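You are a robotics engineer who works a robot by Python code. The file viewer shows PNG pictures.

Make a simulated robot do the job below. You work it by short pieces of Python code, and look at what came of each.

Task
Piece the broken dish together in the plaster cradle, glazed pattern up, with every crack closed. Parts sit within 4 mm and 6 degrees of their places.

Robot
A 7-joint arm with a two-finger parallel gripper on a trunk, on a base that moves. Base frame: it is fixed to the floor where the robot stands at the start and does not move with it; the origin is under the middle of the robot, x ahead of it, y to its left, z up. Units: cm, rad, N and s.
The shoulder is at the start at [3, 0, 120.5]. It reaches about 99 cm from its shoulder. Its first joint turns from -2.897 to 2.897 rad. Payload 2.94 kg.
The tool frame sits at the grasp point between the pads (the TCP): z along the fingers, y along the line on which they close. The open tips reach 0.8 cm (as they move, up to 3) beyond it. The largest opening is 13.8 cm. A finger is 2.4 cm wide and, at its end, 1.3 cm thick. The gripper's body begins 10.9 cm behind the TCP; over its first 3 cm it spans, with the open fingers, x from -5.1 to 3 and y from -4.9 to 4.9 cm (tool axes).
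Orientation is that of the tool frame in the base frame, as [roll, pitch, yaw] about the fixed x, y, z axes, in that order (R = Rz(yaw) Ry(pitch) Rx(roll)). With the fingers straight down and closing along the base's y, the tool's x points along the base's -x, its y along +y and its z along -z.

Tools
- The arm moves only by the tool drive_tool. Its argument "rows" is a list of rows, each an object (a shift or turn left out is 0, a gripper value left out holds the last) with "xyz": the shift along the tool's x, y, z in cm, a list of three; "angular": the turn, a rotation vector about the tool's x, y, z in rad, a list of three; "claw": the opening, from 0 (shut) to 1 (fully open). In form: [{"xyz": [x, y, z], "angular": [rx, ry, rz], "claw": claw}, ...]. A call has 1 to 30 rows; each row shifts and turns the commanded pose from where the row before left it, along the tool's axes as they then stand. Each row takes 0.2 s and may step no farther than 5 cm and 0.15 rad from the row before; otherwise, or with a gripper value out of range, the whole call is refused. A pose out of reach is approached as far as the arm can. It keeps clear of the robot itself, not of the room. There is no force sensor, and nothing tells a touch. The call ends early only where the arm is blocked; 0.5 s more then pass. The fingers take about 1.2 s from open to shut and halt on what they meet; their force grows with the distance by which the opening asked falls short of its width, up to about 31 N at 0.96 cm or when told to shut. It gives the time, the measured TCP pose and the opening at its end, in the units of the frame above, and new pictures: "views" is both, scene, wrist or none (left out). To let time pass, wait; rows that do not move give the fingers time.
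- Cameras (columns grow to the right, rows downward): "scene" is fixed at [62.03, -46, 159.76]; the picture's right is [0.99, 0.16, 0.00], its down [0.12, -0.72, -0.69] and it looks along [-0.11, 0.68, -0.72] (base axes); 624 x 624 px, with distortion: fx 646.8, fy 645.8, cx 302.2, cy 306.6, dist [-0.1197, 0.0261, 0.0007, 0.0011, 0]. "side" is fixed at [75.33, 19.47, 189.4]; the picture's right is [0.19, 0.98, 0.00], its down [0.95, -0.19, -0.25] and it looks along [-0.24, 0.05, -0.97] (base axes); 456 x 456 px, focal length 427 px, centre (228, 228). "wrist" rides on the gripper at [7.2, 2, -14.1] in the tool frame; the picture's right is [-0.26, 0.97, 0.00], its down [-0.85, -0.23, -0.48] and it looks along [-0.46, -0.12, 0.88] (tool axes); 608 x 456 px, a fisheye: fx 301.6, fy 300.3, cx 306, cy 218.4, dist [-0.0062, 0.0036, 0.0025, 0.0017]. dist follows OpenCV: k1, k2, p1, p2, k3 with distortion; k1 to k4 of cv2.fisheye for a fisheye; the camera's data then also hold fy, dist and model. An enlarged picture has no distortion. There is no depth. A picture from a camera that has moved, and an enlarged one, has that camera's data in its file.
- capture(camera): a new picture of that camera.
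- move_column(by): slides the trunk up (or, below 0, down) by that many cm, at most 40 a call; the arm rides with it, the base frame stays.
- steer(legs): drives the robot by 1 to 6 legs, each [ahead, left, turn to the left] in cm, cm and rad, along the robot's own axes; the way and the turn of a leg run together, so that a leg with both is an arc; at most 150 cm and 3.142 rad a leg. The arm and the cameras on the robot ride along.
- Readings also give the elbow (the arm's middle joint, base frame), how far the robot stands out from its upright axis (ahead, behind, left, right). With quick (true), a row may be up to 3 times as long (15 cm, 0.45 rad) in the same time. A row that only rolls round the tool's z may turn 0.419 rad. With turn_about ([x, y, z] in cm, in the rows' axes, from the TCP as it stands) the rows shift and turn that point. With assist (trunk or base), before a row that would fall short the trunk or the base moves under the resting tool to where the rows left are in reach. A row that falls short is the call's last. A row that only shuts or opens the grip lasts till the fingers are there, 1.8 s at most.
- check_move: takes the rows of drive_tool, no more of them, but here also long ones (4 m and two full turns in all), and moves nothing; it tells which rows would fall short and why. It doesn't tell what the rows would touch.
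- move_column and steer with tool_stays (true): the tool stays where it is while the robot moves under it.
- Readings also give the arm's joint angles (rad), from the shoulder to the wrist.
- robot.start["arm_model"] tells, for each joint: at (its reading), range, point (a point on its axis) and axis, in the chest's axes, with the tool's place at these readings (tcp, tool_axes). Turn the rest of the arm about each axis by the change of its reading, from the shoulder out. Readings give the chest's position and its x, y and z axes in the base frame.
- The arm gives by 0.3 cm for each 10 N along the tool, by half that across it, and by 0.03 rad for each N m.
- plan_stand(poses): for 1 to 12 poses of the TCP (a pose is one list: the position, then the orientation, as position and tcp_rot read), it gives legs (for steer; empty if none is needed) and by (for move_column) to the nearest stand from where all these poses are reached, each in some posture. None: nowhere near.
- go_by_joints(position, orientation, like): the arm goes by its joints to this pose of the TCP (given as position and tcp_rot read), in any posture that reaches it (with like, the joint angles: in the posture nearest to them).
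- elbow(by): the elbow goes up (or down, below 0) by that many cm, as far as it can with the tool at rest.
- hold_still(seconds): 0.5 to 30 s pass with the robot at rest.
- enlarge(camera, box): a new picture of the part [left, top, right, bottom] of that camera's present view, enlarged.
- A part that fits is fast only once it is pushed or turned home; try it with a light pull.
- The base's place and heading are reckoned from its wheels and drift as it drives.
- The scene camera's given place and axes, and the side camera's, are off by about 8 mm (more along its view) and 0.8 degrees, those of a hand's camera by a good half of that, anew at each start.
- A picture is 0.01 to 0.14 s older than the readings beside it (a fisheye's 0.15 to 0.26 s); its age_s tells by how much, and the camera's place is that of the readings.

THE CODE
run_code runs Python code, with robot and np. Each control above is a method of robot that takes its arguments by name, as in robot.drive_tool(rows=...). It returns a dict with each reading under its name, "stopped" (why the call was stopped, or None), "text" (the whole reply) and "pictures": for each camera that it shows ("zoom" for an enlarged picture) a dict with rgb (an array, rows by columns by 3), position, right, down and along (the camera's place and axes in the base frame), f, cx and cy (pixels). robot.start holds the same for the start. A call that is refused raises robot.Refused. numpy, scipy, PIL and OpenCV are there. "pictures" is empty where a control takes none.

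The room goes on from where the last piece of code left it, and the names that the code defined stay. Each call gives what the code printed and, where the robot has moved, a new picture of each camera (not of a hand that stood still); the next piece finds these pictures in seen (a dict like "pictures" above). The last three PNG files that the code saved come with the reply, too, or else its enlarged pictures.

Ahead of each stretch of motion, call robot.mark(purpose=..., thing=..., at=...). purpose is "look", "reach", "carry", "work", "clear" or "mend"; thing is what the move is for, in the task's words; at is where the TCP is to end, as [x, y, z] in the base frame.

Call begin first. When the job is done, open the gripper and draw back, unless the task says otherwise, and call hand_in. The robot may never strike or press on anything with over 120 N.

Request:
begin()

```text
The code runs in /workdir/runs/start0.
t: 0.0
position: [46.22, 1.02, 114.28]
tcp_rot: [-3.141, 0.0, -3.141]
opening: 13.81
joint angles: [-0.162, 0.208, -0.157, 1.857, 0.037, 1.079, -0.009]
elbow: [13.78, 1.2, 155.07]
trunk travel left (down, up): [-42.5, 2.9]
robot x, y, heading: [0.18, 0.24, 0.002]
stands out: [51.3, 28.3, 28.3, 28.3]
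chest position: [-0.0, 0.05, 120.53]
chest axes: [[1.0, 0.0, 0.0], [0.0, 1.0, 0.0], [0.0, 0.0, 1.0]]
at 0 s; pictures: scene, wrist, side
```

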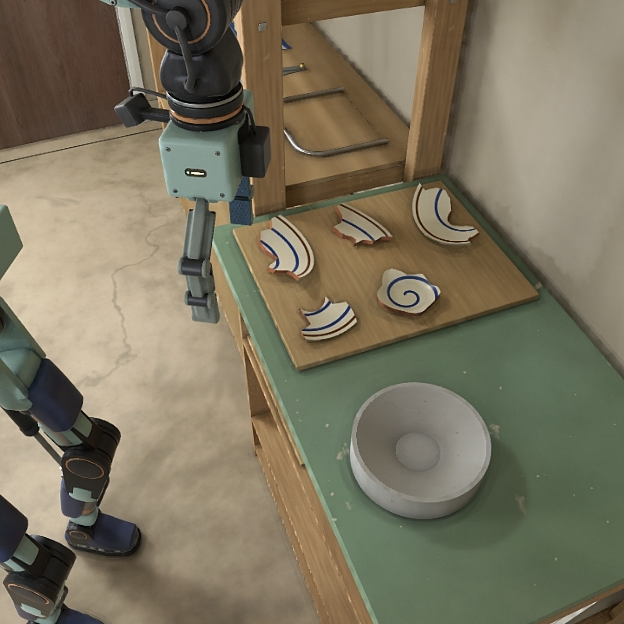

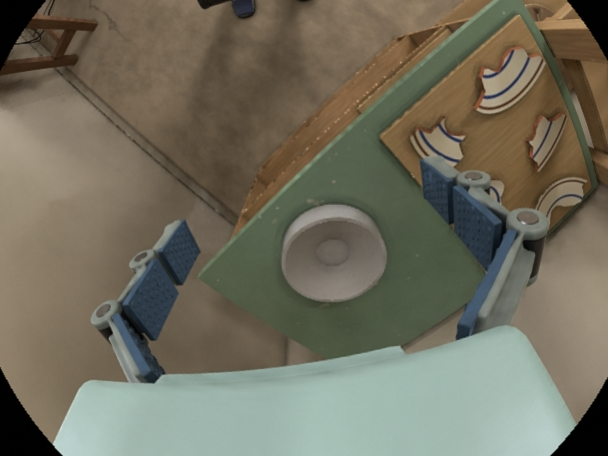

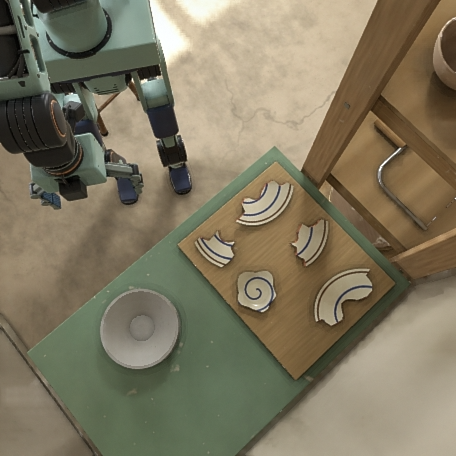

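```python
import numpy as np, cv2, json
from PIL import Image
s=robot.start
for k,v in s.items():
    if k!='pictures': print(k, v)
for c,p in s['pictures'].items():
    print(c,{k:(v if k!='rgb' else v.shape) for k,v in p.items()})
z1=robot.enlarge(camera='side',box=[170,150,410,390])
print(z1['text']); print({k:(v if k!='rgb' else v.shape) for k,v in z1['pictures']['zoom'].items()})
z2=robot.enlarge(camera='scene',box=[230,150,510,430])
print({k:(v if k!='rgb' else v.shape) for k,v in z2['pictures']['zoom'].items()})
z3=robot.enlarge(camera='scene',box=[330,360,510,540])
```

```text
stopped None
text t: 0.0
position: [46.22, 1.02, 114.28]
tcp_rot: [-3.141, 0.0, -3.141]
opening: 13.81
joint angles: [-0.162, 0.208, -0.157, 1.857, 0.037, 1.079, -0.009]
elbow: [13.78, 1.2, 155.07]
trunk travel left (down, up): [-42.5, 2.9]
robot x, y, heading: [0.18, 0.24, 0.002]
stands out: [51.3, 28.3, 28.3, 28.3]
chest position: [-0.0, 0.05, 120.53]
chest axes: [[1.0, 0.0, 0.0], [0.0, 1.0, 0.0], [0.0, 0.0, 1.0]]
t 0.0
position [46.22, 1.02, 114.28]
tcp_rot [-3.141, 0.0, -3.141]
opening 13.81
joint angles [-0.162, 0.208, -0.157, 1.857, 0.037, 1.079, -0.009]
elbow [13.78, 1.2, 155.07]
trunk travel left (down, up) [-42.5, 2.9]
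robot x, y, heading [0.18, 0.24, 0.002]
stands out [51.3, 28.3, 28.3, 28.3]
chest position [-0.0, 0.05, 120.53]
chest axes [[1.0, 0.0, 0.0], [0.0, 1.0, 0.0], [0.0, 0.0, 1.0]]
arm_model {'at': [-0.16214, 0.20822, -0.15656, 1.85703, 0.03683, 1.07914, -0.00873], 'range': [[-2.86234, 2.86234], [-1.46608, 2.05949], [-2.56563, 2.56563], [0.03491, 2.56563], [-2.86234, 2.86234], [-2.00713, 2.00713], [-3.00197, 3.00197]], 'point': [[3.0, 0.0, -14.0], [3.0, 0.0, 0.0], [5.2, 0.36, 10.57], [13.69, 1.21, 34.52], [25.18, 1.24, 32.25], [46.16, 1.06, 21.02], [46.16, 1.06, 14.02]], 'axis': [[0.0, 0.0, -1.0], [-0.1614, 0.9869, 0.0], [0.204, 0.0334, 0.9784], [-0.0088, 0.9994, -0.0322], [0.8816, -0.0074, -0.472], [0.0085, 1.0, 0.0002], [0.0001, 0.0002, -1.0]], 'slides': [False, False, False, False, False, False, False], 'tcp': [46.16, 1.06, -6.18], 'tool_axes': [[-1.0, -0.0001, -0.0001], [-0.0001, 1.0, 0.0002], [0.0001, 0.0002, -1.0]]}
scene {'position': array([ 62.03, -46.  , 159.76]), 'right': array([0.9867, 0.1623, 0.    ]), 'down': array([ 0.1177, -0.7154, -0.6887]), 'along': array([-0.1118,  0.6796, -0.725 ]), 'f': 646.8, 'cx': 302.2, 'cy': 306.6, 'fy': 645.8, 'dist': array([-0.1197,  0.0261,  0.0007,  0.0011,  0.    ]), 'model': 'radial', 'age_s': 0.044, 'rgb': (624, 624, 3)}
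wrist {'position': array([ 38.79,   2.9 , 128.35]), 'right': array([0.2626, 0.9649, 0.0014]), 'down': array([ 0.8488, -0.2317,  0.4752]), 'along': array([ 0.4588, -0.1236, -0.8799]), 'f': 301.6, 'cx': 306.0, 'cy': 218.4, 'fy': 300.3, 'dist': array([-0.0062,  0.0036,  0.0025,  0.0017]), 'model': 'fisheye', 'age_s': 0.24, 'rgb': (456, 608, 3)}
side {'position': array([ 75.33,  19.47, 189.4 ]), 'right': array([0.1935, 0.9811, 0.    ]), 'down': array([ 0.9511, -0.1876, -0.2455]), 'along': array([-0.2409,  0.0475, -0.9694]), 'f': 427.3, 'cx': 228.0, 'cy': 228.0, 'age_s': 0.03, 'rgb': (456, 456, 3)}
1.90 times; it has an f, cx and cy of its own
{'position': array([ 75.33,  19.47, 189.4 ]), 'right': array([0.1935, 0.9811, 0.    ]), 'down': array([ 0.9511, -0.1876, -0.2455]), 'along': array([-0.2409,  0.0475, -0.9694]), 'f': 811.8, 'cx': 110.2, 'cy': 148.2, 'age_s': 0.03, 'rgb': (456, 456, 3)}
{'position': array([ 62.03, -46.  , 159.76]), 'right': array([0.9867, 0.1623, 0.    ]), 'down': array([ 0.1177, -0.7154, -0.6887]), 'along': array([-0.1118,  0.6796, -0.725 ]), 'f': 1413.6, 'cx': 160.2, 'cy': 349.5, 'age_s': 0.044, 'rgb': (624, 624, 3)}
at 0 s; pictures: 002_zoom.png, 003_zoom.png, 004_zoom.png
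```

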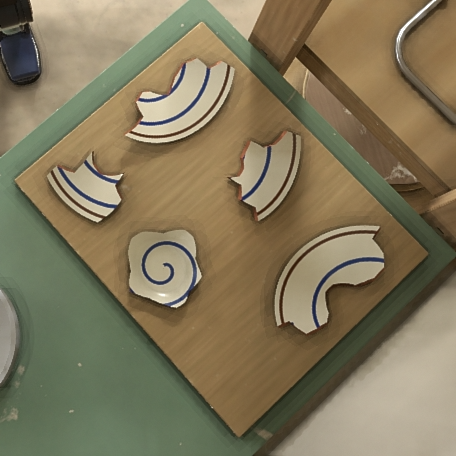

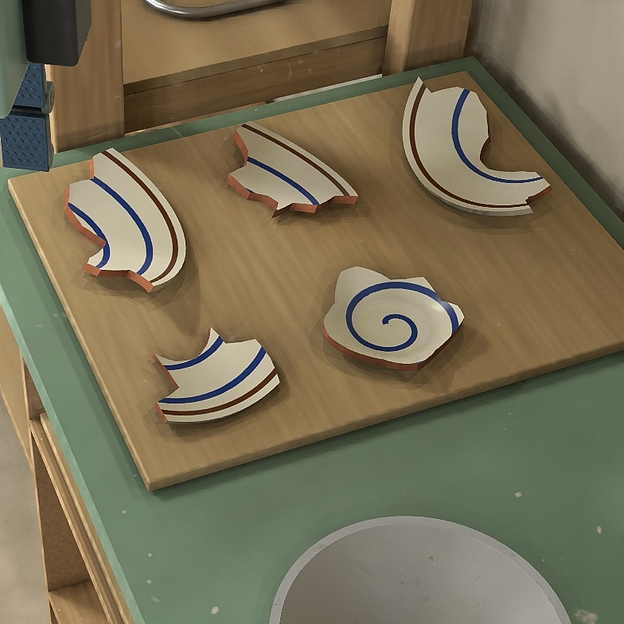

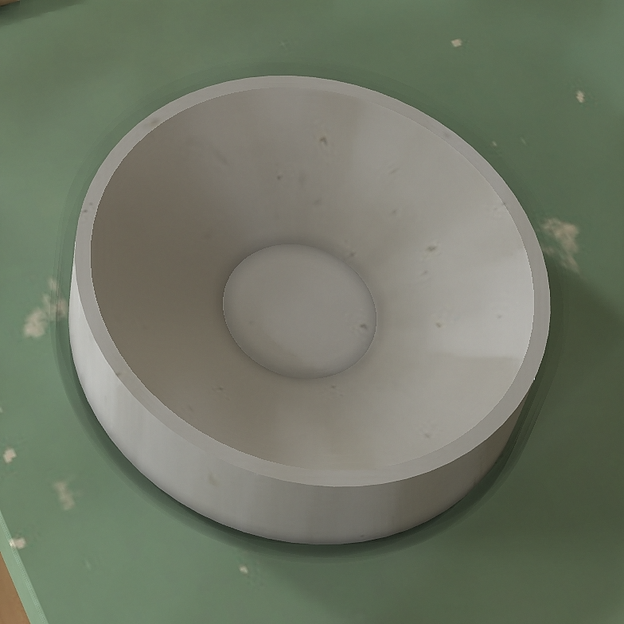

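```python
import pickle, os
Z={}
def zoom(name,cam,cx,cy,w):
    r=robot.enlarge(camera=cam,box=[int(cx-w/2),int(cy-w/2),int(cx-w/2)+w,int(cy-w/2)+w])
    Z[name]=r['pictures']['zoom']; return Z[name]
# A: small (near), B: big near-left, C: mid, D: big far, E: centre
cs={'A':(215,249),'B':(265,203),'C':(310,242),'D':(343,297),'E':(256,291)}
for k,(x,y) in cs.items(): zoom('side'+k,'side',x,y,76)
cs={'A':(328,320),'B':(287,248),'C':(362,224),'D':(445,213),'E':(408,291)}
for k,(x,y) in cs.items(): zoom('scene'+k,'scene',x,y,104)
zoom('sideCr','side',141,328,100)
zoom('sceneCr','scene',421,450,160)
def mont(names,fn,scale=1,cols=3):
    ims=[Z[n]['rgb'] for n in names]
    h=max(i.shape[0] for i in ims); w=max(i.shape[1] for i in ims)
    rows=(len(ims)+cols-1)//cols
    M=np.zeros((h*rows,w*cols,3),np.uint8)
    for i,im in enumerate(ims): M[(i//cols)*h:(i//cols)*h+im.shape[0],(i%cols)*w:(i%cols)*w+im.shape[1]]=im
    if scale!=1: M=cv2.resize(M,None,fx=scale,fy=scale,interpolation=cv2.INTER_CUBIC)
    Image.fromarray(M).save(fn)
mont(['side'+k for k in 'ABCDE']+['sideCr'],'m_side.png')
mont(['scene'+k for k in 'ABCDE']+['sceneCr'],'m_scene.png')
pickle.dump((Z,robot.start),open('Z0.pkl','wb'))
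print(os.getcwd())
```

```text
/workdir/runs/start0
at 0 s; pictures: m_side.png, m_scene.png
```

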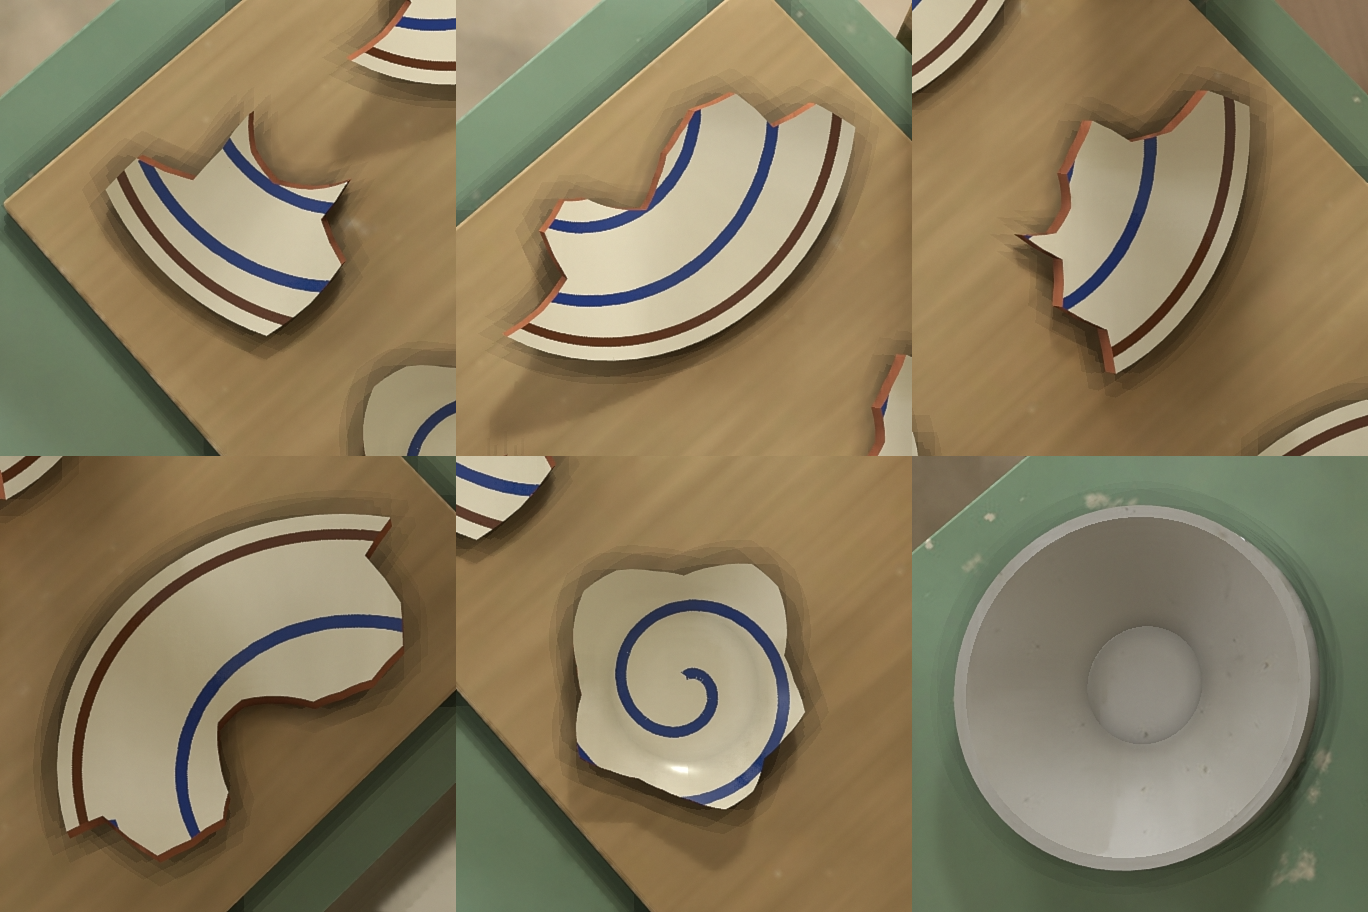

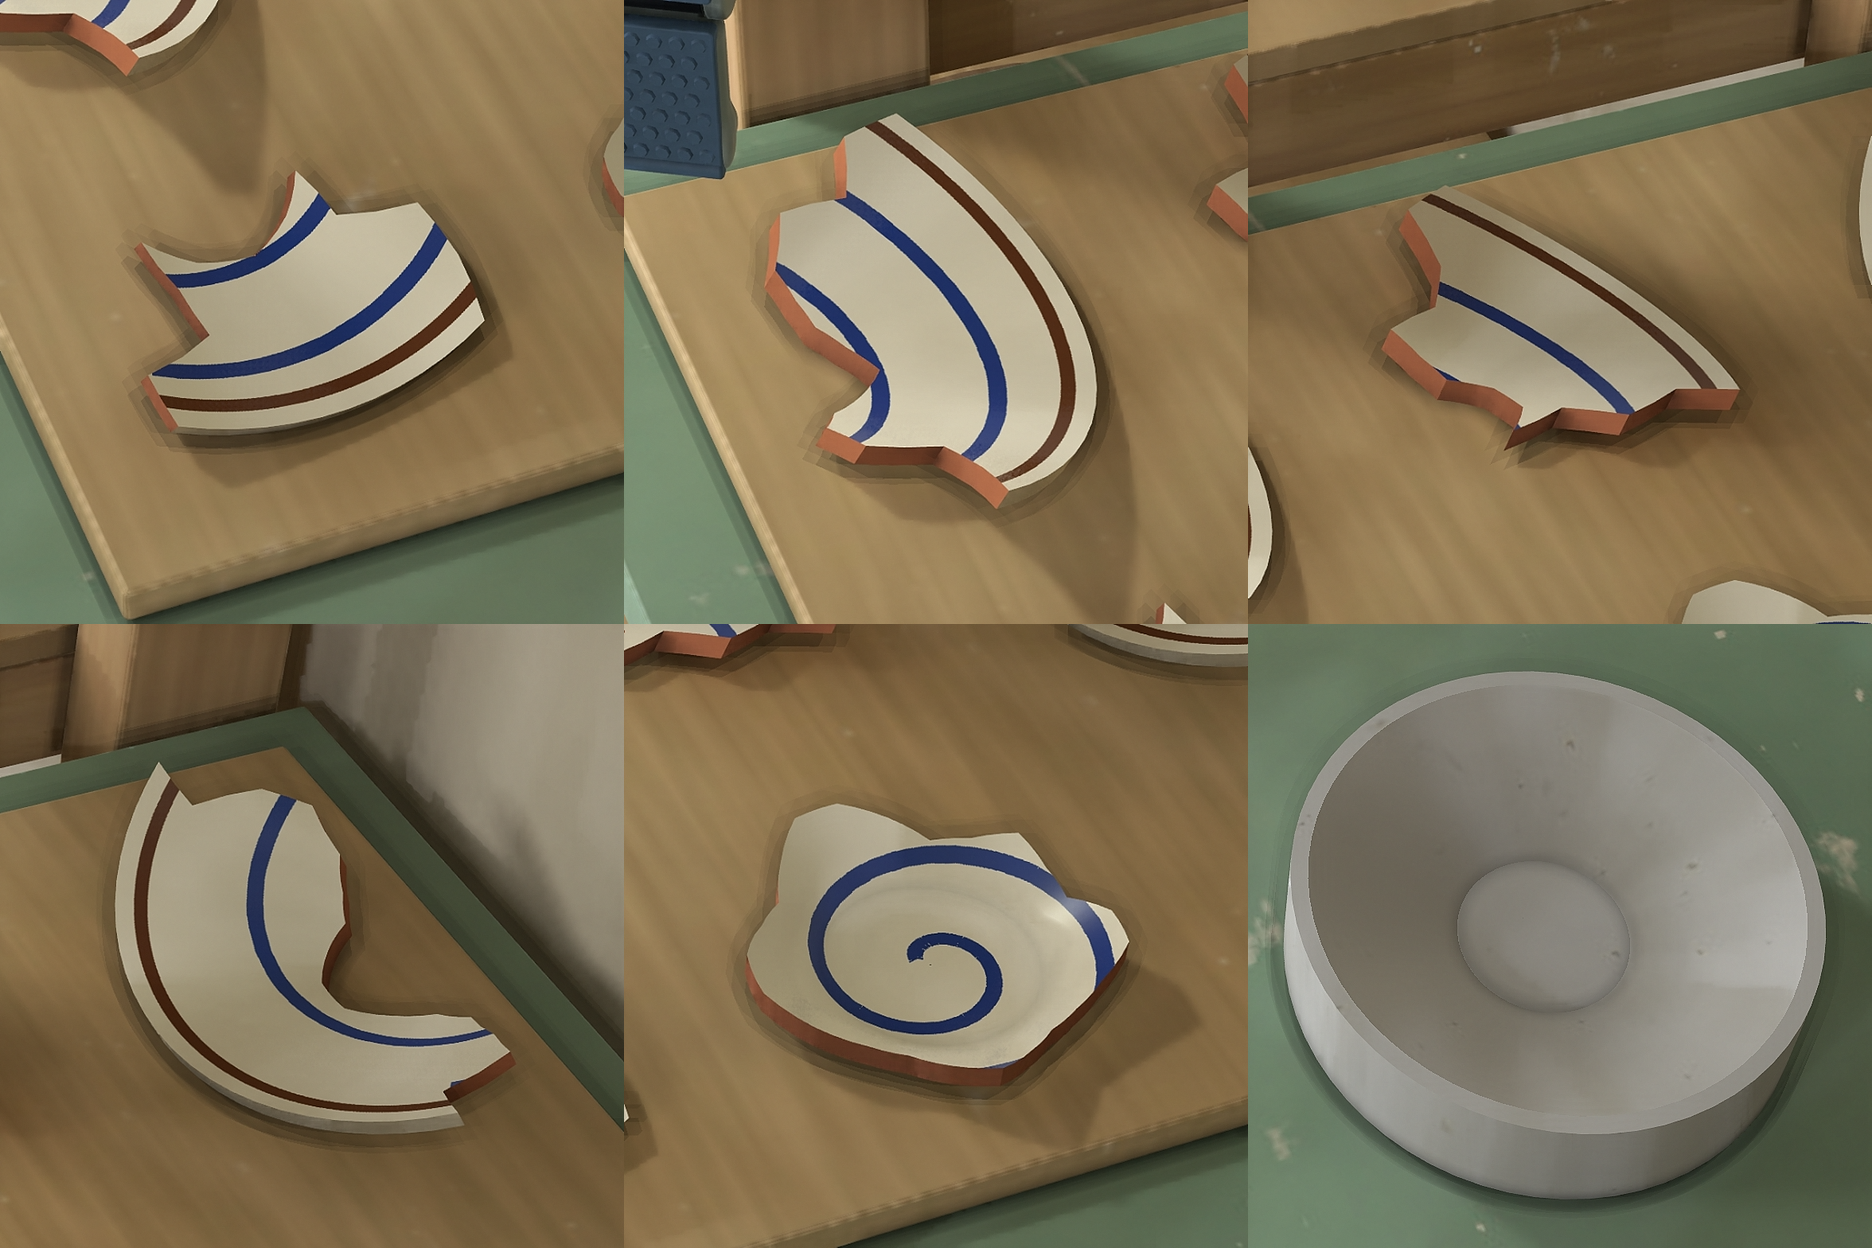

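```python
def cam_of(p): 
    R=np.array([p['right'],p['down'],p['along']],float)
    U,_,Vt=np.linalg.svd(R); R=U@Vt
    return R,np.array(p['position'],float)
def ray(p,u,v):
    R,C=cam_of(p)
    d=np.array([(u-p['cx'])/p['f'],(v-p['cy'])/p.get('fy',p['f']),1.0])
    d=R.T@d; return C,d/np.linalg.norm(d)
def tri(rs):
    A=np.zeros((3,3));b=np.zeros(3)
    for C,d in rs:
        M=np.eye(3)-np.outer(d,d);A+=M;b+=M@C
    X=np.linalg.solve(A,b)
    return X,[np.linalg.norm(np.cross(X-C,d)) for C,d in rs]
for n in Z: print(n,{k:v for k,v in Z[n].items() if k in('f','cx','cy','fy')})
print('board corner',tri([ray(Z['sideA'],5,203),ray(Z['sceneA'],128,592)]))
print('E centre',tri([ray(Z['sideE'],686-456,675-456),ray(Z['sceneE'],914-624,958-624)]))
print('A corner',tri([ray(Z['sideA'],193,178),ray(Z['sceneA'],208,335)]))
print('A tip',tri([ray(Z['sideA'],349,180),ray(Z['sceneA'],296,170)]))
print('D tip',tri([ray(Z['sideD'],390,518-456),ray(Z['sceneD'],159,763-624)]))
print('cradle c',tri([ray(Z['sideCr'],1145-912,685-456),ray(Z['sceneCr'],1544-1248,936-624)]))
print('cradle spot',tri([ray(Z['sideCr'],1145-912,735-456),ray(Z['sceneCr'],1615-1248,954-624)]))
zoom('wristCr','wrist',333,252,130)
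zoom('wristB','wrist',510,80,110)
zoom('wristA','wrist',437,145,90)
print({k:v for k,v in Z['wristB'].items() if k!='rgb'},Z['wristB']['rgb'].shape)
```

```text
sideA {'f': 2563.7, 'cx': 306.0, 'cy': 102.0}
sideB {'f': 2563.7, 'cx': 6.0, 'cy': 378.0}
sideC {'f': 2563.7, 'cx': -264.0, 'cy': 144.0}
sideD {'f': 2563.7, 'cx': -462.0, 'cy': -186.0}
sideE {'f': 2563.7, 'cx': 60.0, 'cy': -150.0}
sceneA {'f': 3867.6, 'cx': 157.3, 'cy': 231.4}
sceneB {'f': 3851.5, 'cx': 403.0, 'cy': 663.4}
sceneC {'f': 3832.4, 'cx': -45.1, 'cy': 805.8}
sceneD {'f': 3773.1, 'cx': -531.1, 'cy': 866.5}
sceneE {'f': 3838.8, 'cx': -319.9, 'cy': 405.6}
sideCr {'f': 1948.4, 'cx': 624.7, 'cy': -228.0}
sceneCr {'f': 2436.6, 'cx': -144.8, 'cy': -239.5}
board corner (array([51.61914528, 11.49303478, 85.66241797]), [np.float64(0.24353628291510981), np.float64(0.24353628291509577)])
E centre (array([66.21137099, 28.21026275, 86.28870335]), [np.float64(0.2382253131500721), np.float64(0.23822531315006343)])
A corner (array([52.32845636, 19.30293333, 86.57786246]), [np.float64(0.2815703909806581), np.float64(0.28157039098067066)])
A tip (array([53.68053804, 25.56469186, 86.52288681]), [np.float64(0.32355854775797327), np.float64(0.3235585477579711)])
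D tip (array([67.15737944, 55.31361227, 89.03053716]), [np.float64(0.37706456465907), np.float64(0.37706456465904714)])
cradle c (array([ 6.97374722e+01, -8.56681848e-02,  8.58647232e+01]), [np.float64(0.12627043391754045), np.float64(0.12627043391754905)])
cradle spot (array([72.18747275, -0.43432092, 85.91603718]), [np.float64(0.09397711837450588), np.float64(0.09397711837451689)])
{'position': array([ 38.79,   2.9 , 128.35]), 'right': array([0.2626, 0.9649, 0.0014]), 'down': array([ 0.8488, -0.2317,  0.4752]), 'along': array([ 0.4588, -0.1236, -0.8799]), 'f': 674.1, 'cx': -374.8, 'cy': 777.5, 'age_s': 0.24} (608, 608, 3)
at 0 s; pictures: 017_zoom.png, 018_zoom.png, 019_zoom.png
```

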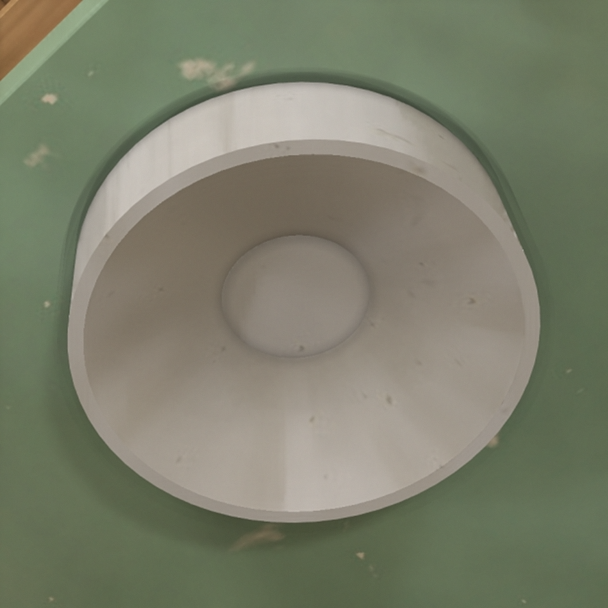

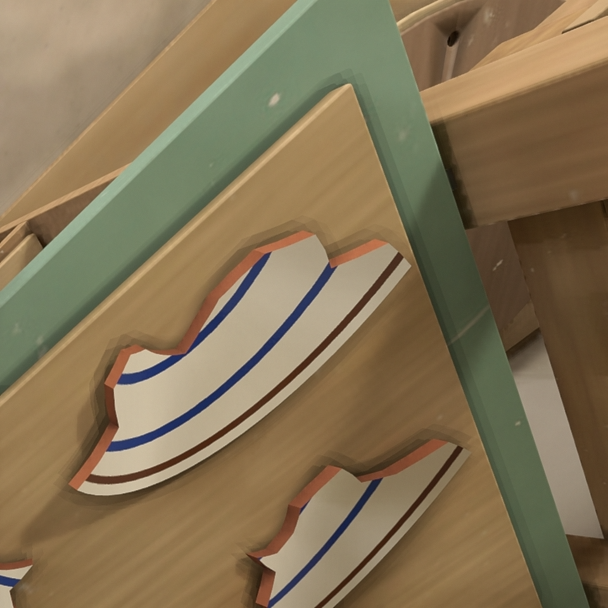

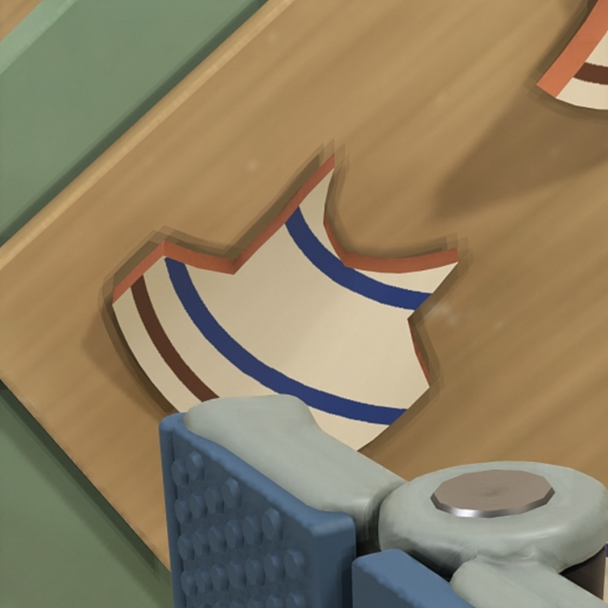

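```python
zoom('wristC','wrist',547,140,80)
zoom('wristD','wrist',562,200,80)
zoom('wristB2','wrist',510,80,90)
for n,pts in {'sideA':[(200,230),(160,200),(150,220),(165,172),(100,300),(260,350),(300,335)],'sideD':[(200,130),(230,205),(200,100),(280,243),(300,330),(60,150)],'sceneA':[(300,300),(300,360),(300,395),(160,400),(300,424),(300,500),(300,440)],'sceneD':[(200,300),(255,280),(140,280),(490,445),(340,503),(200,550)]}.items():
    im=Z[n]['rgb']; print(n,[tuple(int(a) for a in im[v,u]) for u,v in pts])
def classify(im):
    f=cv2.GaussianBlur(im.astype(np.float32),(0,0),0.7)
    r,g,b=f[...,0],f[...,1],f[...,2]
    return f,b/(r+1),g/(r+1)
out=[]
for n in ['sideA','sideD','sideE']:
    f,br,gr=classify(Z[n]['rgb']); out.append(np.vstack([np.clip(br*255,0,255),np.clip((gr-0.4)/0.6*255,0,255)]))
Image.fromarray(np.hstack(out).astype(np.uint8)).save('t1.png')
mont(['wristC','wristD','wristB2'],'t2.png')
```

```text
sideA [(44, 56, 94), (154, 148, 135), (73, 45, 29), (191, 166, 134), (157, 130, 87), (110, 88, 55), (98, 80, 48)]
sideD [(176, 165, 136), (43, 51, 74), (185, 174, 145), (60, 31, 16), (116, 92, 57), (120, 95, 62)]
sceneA [(179, 170, 143), (18, 29, 64), (75, 45, 26), (151, 95, 70), (80, 70, 54), (144, 118, 79), (78, 61, 38)]
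sceneD [(169, 160, 136), (38, 46, 82), (70, 40, 23), (91, 51, 31), (107, 97, 77), (123, 99, 64)]
at 0 s; pictures: t1.png, t2.png
```

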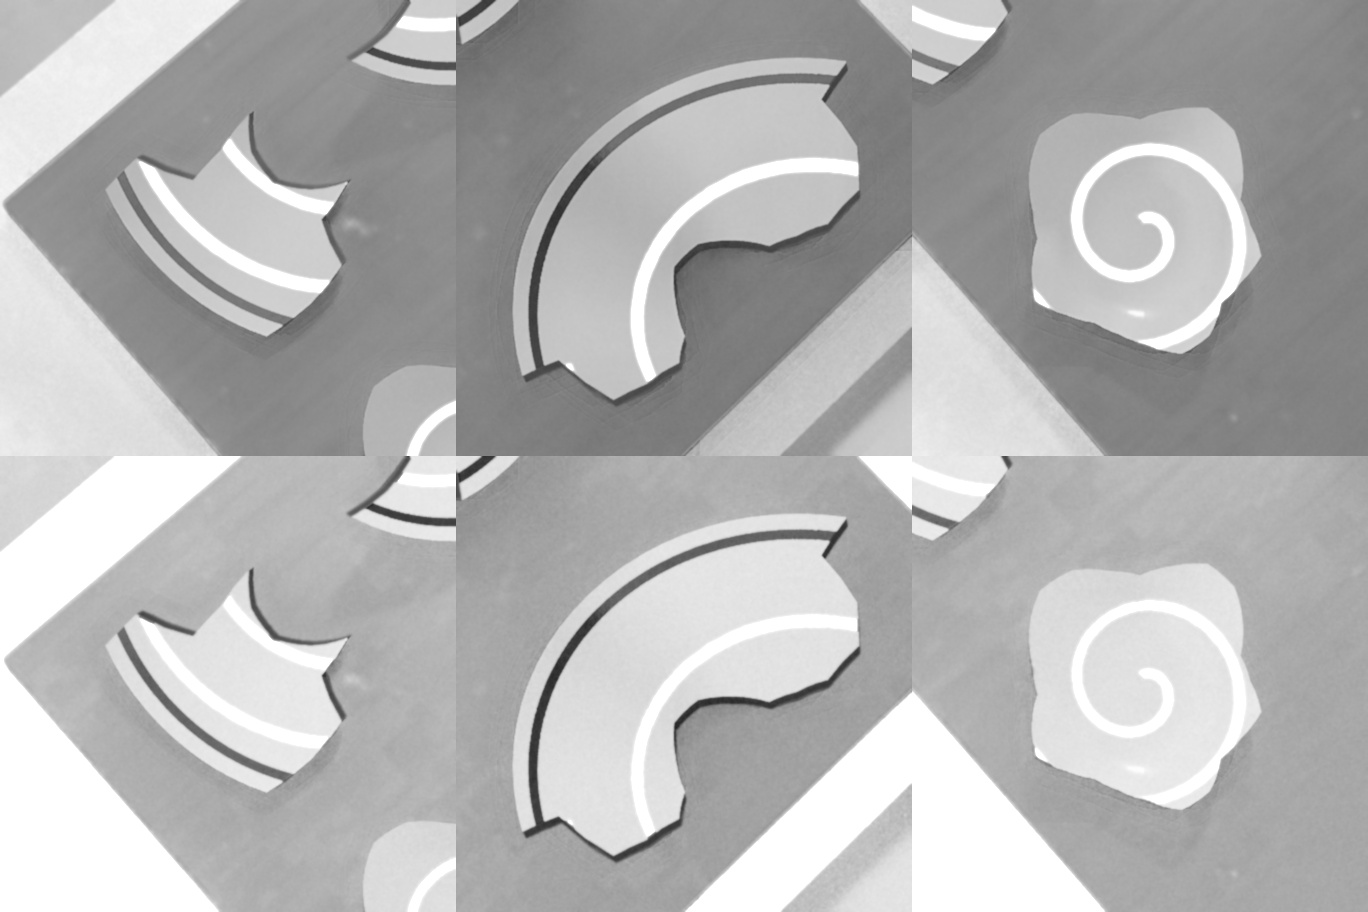

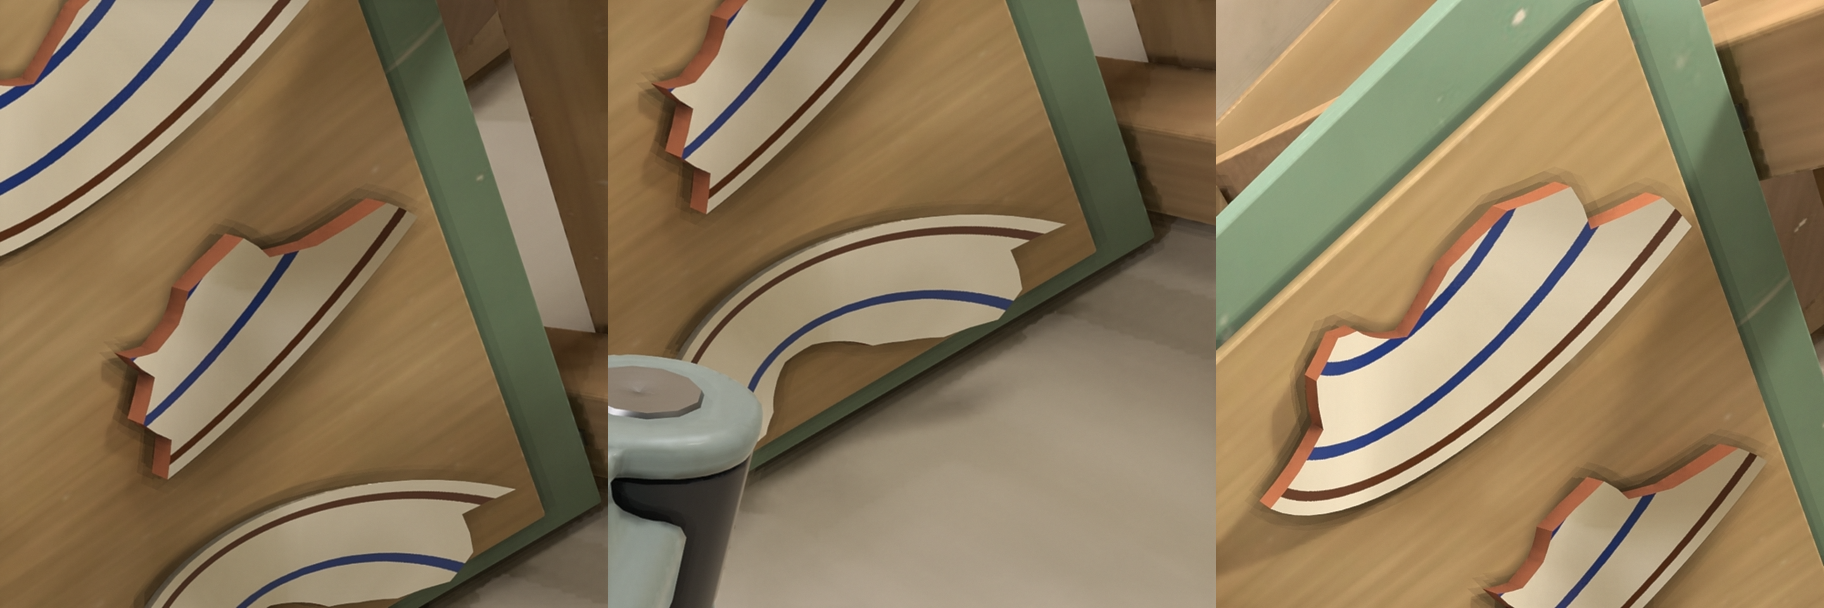

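```python
from scipy.optimize import least_squares
from scipy.spatial.transform import Rotation as Rot
from scipy.spatial import cKDTree
from scipy import ndimage as ndi
P={}
def add(img,pref,lst):
    for i,uv in enumerate(lst):
        if uv is not None: P.setdefault(f'{pref}{i+1}',[]).append((img,uv))
add('sideA','A',[(106,189),(138,160),(193,179),(249,113),(273,183),(347,182),(322,218),(341,264),(267,336)])
add('sceneA','A',[(178,427),(150,375),(209,335),(141,243),(257,255),(296,170),(336,214),(417,202),(484,320)])
add('wristA','A',[(113,302),(165,256),(234,274),(333,168),(345,266),(458,263),(408,319),(428,386)])
add('sideB','B',[(57,337),(110,278),(89,231),(107,201),(192,209),(238,111),(280,95),(318,127),(360,105),(399,127)])
add('sceneB','B',[(384,491),(320,447),(240,446),(202,428),(255,370),(150,276),(156,212),(222,196),(221,137),(272,114)])
add('wristB2','B',[(56,508),(107,428),(102,377),(122,337),(190,337),(289,212),(356,188),(375,230),(445,198),(475,226)])
add('sideC','C',[(203,373),(195,330),(151,307),(150,259),(114,236),(158,176),(179,122),(220,141),(296,91),(337,105)])
add('sceneC','C',[(491,390),(427,389),(379,414),(313,408),(266,429),(198,380),(143,329),(188,304),(161,210),(198,186)])
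add('wristC','C',[(168,478),(171,440),(145,425),(154,377),(133,360),(187,291),(243,238),(271,256),(384,203),(415,214)])
add('sideD','D',[(390,62),(365,100),(401,146),(403,190),(371,224),(314,246),None,None,(228,337),(223,363),(158,399),(104,360),(68,374)])
add('sceneD','D',[(159,139),(192,181),(262,165),(311,181),(340,231),(345,300),None,None,(437,390),(471,393),(510,426),(444,467),(458,484)])
add('wristD','D',[(457,224),(403,249),(414,284),None,None,(266,345)])
add('sideE','E',[(348,255),(269,353),(228,119),(296,108),(122,301),(226,219)])
add('sceneE','E',[(394,209),(504,316),(154,280),(213,179),(380,445),(288,337)])
add('sideCr','K',[(233,279),(354,209),(293,314),(78,61)])
add('sceneCr','K',[(367,330),(322,121),(445,240),None])
add('wristCr','K',[(302,348),(472,301),(390,399),(50,99)])
def camname(img): 
    for c in('side','scene','wrist'):
        if img.startswith(c): return c
def adj(p,d):
    R,C=cam_of(p)
    return Rot.from_rotvec(d[:3]).as_matrix()@R, C+R.T@d[3:6]
def proj(p,RC,X):
    R,C=RC; x=(np.asarray(X)-C)@R.T
    return np.stack([p['f']*x[...,0]/x[...,2]+p['cx'],p.get('fy',p['f'])*x[...,1]/x[...,2]+p['cy']],-1)
names=[k for k in P if len(P[k])>1]
X0=np.array([tri([ray(Z[i],*uv) for i,uv in P[k]])[0] for k in names])
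CI={'side':0,'scene':1,'wrist':2}
sig=np.array([[.008]*3+[.5,.5,.8],[.008]*3+[.5,.5,.8],[.0045]*3+[.3,.3,.4]])
def res(x):
    D=x[:18].reshape(3,6); X=x[18:].reshape(-1,3); r=[]
    for j,k in enumerate(names):
        for i,uv in P[k]:
            r.append((proj(Z[i],adj(Z[i],D[CI[camname(i)]]),X[j])-uv)/1.0)
    return np.concatenate(r+[(D/sig).ravel()])
sol=least_squares(res,np.r_[np.zeros(18),X0.ravel()],loss='soft_l1',f_scale=1.5,x_scale='jac')
D0=sol.x[:18].reshape(3,6); XP=dict(zip(names,sol.x[18:].reshape(-1,3)))
np.set_printoptions(precision=3,suppress=True,linewidth=160)
print(D0)
for k in names: print(k,XP[k],[np.round(proj(Z[i],adj(Z[i],D0[CI[camname(i)]]),XP[k])-uv,1) for i,uv in P[k]])
```

```text
[[ 0.005 -0.002 -0.003 -0.055 -0.038  0.437]
 [ 0.009  0.005  0.003  0.118  0.12  -0.408]
 [-0.001 -0.001 -0.001  0.067 -0.016 -0.103]]
A1 [51.978 15.84  85.223] [array([ 0.7, -0.2]), array([-0.5,  0.1]), array([-0.1,  0.6])]
A2 [51.024 17.349 85.33 ] [array([ 0.3, -0.9]), array([0.4, 0. ]), array([-0.3,  0.1])]
A3 [52.206 19.412 84.801] [array([0.1, 0.6]), array([-0.2, -0.2]), array([-0.1, -0.1])]
A4 [49.943 22.193 84.945] [array([-0.8,  1.1]), array([ 0.1, -0.1]), array([ 0.3, -0.6])]
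A5 [52.951 22.663 84.495] [array([0.3, 0.3]), array([-1.1,  0.4]), array([0.5, 0.8])]
A6 [53.586 25.648 84.818] [array([-0.3,  0.5]), array([-0. , -0.1]), array([ 0.1, -0.2])]
A7 [54.871 24.304 84.727] [array([-0.9,  0.9]), array([ 0.3, -0.2]), array([ 0.2, -0.8])]
A8 [56.963 24.702 85.114] [array([-0.2,  0.2]), array([-0.4,  0.6]), array([0.8, 0.3])]
A9 [59.196 21.163 84.735] [array([-0. , -0.7]), array([0.4, 0.1])]
B1 [49.102 26.924 87.067] [array([-0.8, -0.6]), array([1.6, 0.1]), array([ 0.2, -1.5])]
B2 [46.71  29.791 85.637] [array([0.9, 0.1]), array([-1.1, -0.2]), array([-0.5,  1.4])]
B3 [44.539 29.348 85.754] [array([ 1.1, -0.3]), array([-0.7, -0.3]), array([-0.9,  1.3])]
B4 [43.233 30.399 85.253] [array([ 0.6, -0.3]), array([-0.4, -0.3]), array([-0.6,  0.7])]
B5 [44.059 33.906 84.386] [array([-0.9,  0.6]), array([0.5, 0.3]), array([ 0.9, -1.2])]
B6 [40.374 36.727 85.073] [array([0.1, 0.9]), array([ 0.2, -1.3]), array([-1.9, -1.2])]
B7 [40.245 38.497 85.99 ] [array([-0., -1.]), array([ 1.1, -0.4]), array([-1. , -0.5])]
B8 [41.944 39.771 85.755] [array([-0.5,  0.4]), array([0.5, 0.2]), array([ 0.4, -0.7])]
B9 [41.541 41.629 86.45 ] [array([ 0.1, -0.1]), array([-0.2,  0.2]), array([0.3, 0.4])]
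B10 [42.825 43.028 86.408] [array([0.1, 0.2]), array([-0.2, -0.4]), array([-0.4, -0.1])]
C1 [63.187 41.401 85.484] [array([ 0.5, -0.2]), array([-0.2, -0.3]), array([-0.7,  0.5])]
C2 [61.34  41.553 85.116] [array([-0.3, -0.4]), array([0.6, 0.1]), array([ 0.2, -0.5])]
C3 [60.067 39.972 85.336] [array([-0.3, -0.9]), array([ 1.5, -0.5]), array([-0.8, -1.1])]
C4 [58.055 40.508 84.796] [array([-0.2,  0. ]), array([0.1, 0.1]), array([ 0.2, -0.2])]
C5 [56.82  39.248 84.918] [array([-0.3, -0.3]), array([ 1.2, -0.8]), array([-1.1, -1.5])]
C6 [54.524 41.765 84.283] [array([-0.7, -1.3]), array([1.6, 1. ]), array([ 1.2, -0.4])]
C7 [52.601 43.072 84.962] [array([ 0.4, -0.8]), array([-0.1,  0.2]), array([-0.1,  0.8])]
C8 [53.765 44.56  84.868] [array([0.1, 0.4]), array([-0.8,  0.6]), array([0.8, 0.8])]
C9 [52.466 47.987 85.641] [array([-0.2,  0.7]), array([-0.3,  0.8]), array([1.2, 0.1])]
C10 [53.377 49.575 85.476] [array([0.2, 1.1]), array([-2. ,  0.8]), array([1.1, 1. ])]
D1 [67.168 55.946 87.129] [array([0. , 0.3]), array([-0.2, -0.4]), array([-0.3, -0.1])]
D2 [68.368 54.797 86.448] [array([ 0.2, -0.5]), array([ 0.1, -0. ]), array([-0.2,  0.3])]
D3 [70.471 55.628 86.712] [array([0.8, 0.2]), array([-1.7,  0.3]), array([-0.1,  3.1])]
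D4 [72.126 55.251 86.569] [array([-0. , -0.7]), array([0.5, 0.1])]
D5 [73.18  53.91  85.733] [array([0. , 0.1]), array([-0.1, -0. ])]
D6 [73.544 51.766 84.71 ] [array([ 0. , -0.2]), array([ 0.3, -0.8]), array([-1. , -0.4])]
D9 [76.337 47.357 84.994] [array([-0. , -0.1]), array([0.1, 0. ])]
D10 [77.267 46.769 85.487] [array([-0. , -0.1]), array([0.1, 0. ])]
D11 [78.078 43.538 86.993] [array([0. , 0.3]), array([-0.2, -0.1])]
D12 [76.235 41.966 86.473] [array([0. , 0.3]), array([-0.2, -0.1])]
D13 [76.472 40.282 87.296] [array([0. , 0.5]), array([-0.3, -0.1])]
E1 [68.713 32.615 85.719] [array([0. , 0.4]), array([-0.2, -0.1])]
E2 [71.81  28.677 85.957] [array([-0. , -0.8]), array([0.5, 0.1])]
E3 [62.382 29.111 85.34 ] [array([0. , 0.1]), array([-0.1, -0. ])]
E4 [63.61  31.503 87.117] [array([ 0.1, 23.3]), array([-1.3, -0.3])]
E5 [68.715 23.39  85.953] [array([0. , 0.1]), array([-0.1, -0. ])]
E6 [66.197 28.245 84.62 ] [array([-0. , -1.2]), array([0.7, 0.2])]
K1 [72.347 -0.596 84.386] [array([ 0.1, -0.5]), array([ 0.4, -0. ]), array([-0.2, -0.1])]
K2 [70.218  6.403 86.566] [array([-0.2,  0.2]), array([ 0.3, -0.3]), array([-0.2, -0.4])]
K3 [74.708  2.456 85.943] [array([ 0.4, -0.4]), array([-0.5,  0.9]), array([0.6, 1.1])]
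K4 [59.362 -7.474 82.759] [array([-0.7,  0.1]), array([ 0.5, -0.2])]
at 0 s; pictures: none, as the robot has not moved
```

```python
del P['E4']
def masks(im,up=2):
    f=cv2.GaussianBlur(im.astype(np.float32),(0,0),0.6)
    f=cv2.resize(f,None,fx=up,fy=up,interpolation=cv2.INTER_CUBIC)
    r,g,b=f[...,0],f[...,1],f[...,2]
    br=b/(r+1); gr=g/(r+1)
    cream=(br>0.70)&(br<1.0)&(gr>0.885)&(gr<1.0)&(r>115)
    blue=(br>1.15)&(b>g*1.25)
    return f,cream,blue
def edgepts(p,seeds,up=2,step=3):
    """subpixel boundary of the cream regions that hold the seeds (or lie in the polygon). returns uv, normal(out), outside colour"""
    f,cream,blue=masks(p['rgb'],up)
    cream=cv2.morphologyEx(cream.astype(np.uint8),cv2.MORPH_OPEN,np.ones((5,5),np.uint8))
    poly=np.zeros(cream.shape,np.uint8); cv2.fillPoly(poly,[np.int32(np.array(seeds)*up)],1)
    n,lab=cv2.connectedComponents(cream)
    keep=np.zeros_like(cream)
    for l in range(1,n):
        m=lab==l
        if m.sum()>150 and (poly[m].mean()>0.6): keep[m]=1
    cs,_=cv2.findContours(keep,cv2.RETR_LIST,cv2.CHAIN_APPROX_NONE)
    U=[];N=[];CO=[];CIn=[]
    for c in cs:
        c=c[:,0,:].astype(float)
        if len(c)<40: continue
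        cs_=ndi.gaussian_filter1d(c,3,axis=0,mode='wrap'); t=np.roll(cs_,-2,0)-np.roll(cs_,2,0)
        t/=np.linalg.norm(t,axis=1)[:,None]+1e-9; nn=np.c_[t[:,1],-t[:,0]]
        s=ndi.map_coordinates(keep.astype(np.float32),(cs_+3*nn)[:,::-1].T,order=1).mean()
        if s>0.5: nn=-nn
        cs_=cs_[::step]; nn=nn[::step]
        ts=np.arange(-6,6.01,0.5)
        S=cs_[:,None,:]+ts[None,:,None]*nn[:,None,:]
        prof=np.stack([ndi.map_coordinates(f[...,k],[S[...,1],S[...,0]],order=1,mode='nearest') for k in range(3)],-1)
        ci=prof[:,:3].mean(1); co=prof[:,-4:].mean(1)
        d=ci-co; a=((prof-co[:,None])*d[:,None]).sum(-1)/((d*d).sum(-1)[:,None]+1e-6)
        for i in range(len(cs_)):
            j=np.where((a[i,:-1]>=0.5)&(a[i,1:]<0.5))[0]
            if len(j)==0 or np.linalg.norm(d[i])<20: continue
            j=j[0]; tt=ts[j]+0.5*(a[i,j]-0.5)/(a[i,j]-a[i,j+1])
            U.append((cs_[i]+tt*nn[i]+0.5)/up-0.5);N.append(nn[i]);CO.append(co[i]);CIn.append(ci[i])
    return np.array(U),np.array(N),np.array(CO)
def hullseed(img,pref,extra=[],grow=12):
    pts=[uv for k in P if k[0]==pref for i,uv in P[k] if i==img]+extra
    h=cv2.convexHull(np.float32(pts))[:,0]; c=h.mean(0)
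    return h+grow*(h-c)/np.linalg.norm(h-c,axis=1)[:,None]
EX={'sideA':[(170,290)],'sceneA':[(330,425),(400,390)],'wristA':[(170,410),(350,450)],'sideB':[(150,362),(260,335),(360,240)],'sceneB':[(470,400),(460,300),(380,190)],'wristB2':[(100,515),(250,450),(380,330)],
'sideC':[(300,280),(335,180)],'sceneC':[(330,250),(420,310)],'wristC':[(300,360)],'sideD':[(250,65),(130,130),(60,260)],'sceneD':[(115,280),(150,400),(260,480),(380,497)],'wristD':[(300,215),(160,260),(80,350),(150,440)],
'sideE':[(296,108),(130,125),(115,180),(330,150)],'sceneE':[(213,179),(170,190),(122,335),(250,425),(490,280)]}
VIEWS={k:[i for i in EX if i.replace('side','').replace('scene','').replace('wrist','')[0]==k] for k in 'ABCDE'}
ED={}
for k in 'ABCDE':
    for i in VIEWS[k]: ED[i]=edgepts(Z[i],hullseed(i,k,EX[i]))
def isblue(co): return co[:,2]>co[:,0]*1.2
ims=[]
for i in ED:
    im=cv2.resize(Z[i]['rgb'],(624,624)); sc=624/Z[i]['rgb'].shape[0]
    U,N,CO=ED[i]
    for (u,v),b in zip(U,isblue(CO)): cv2.circle(im,(int((u+.5)*sc),int((v+.5)*sc)),1,(0,255,255) if b else (255,0,0),-1)
    ims.append(im)
while len(ims)%5: ims.append(np.zeros_like(ims[0]))
M=np.vstack([np.hstack(ims[j:j+5]) for j in range(0,len(ims),5)])
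Image.fromarray(cv2.resize(M,None,fx=0.65,fy=0.65,interpolation=cv2.INTER_AREA)).save('t1.png')
```

```text
at 0 s; pictures: none, as the robot has not moved
```

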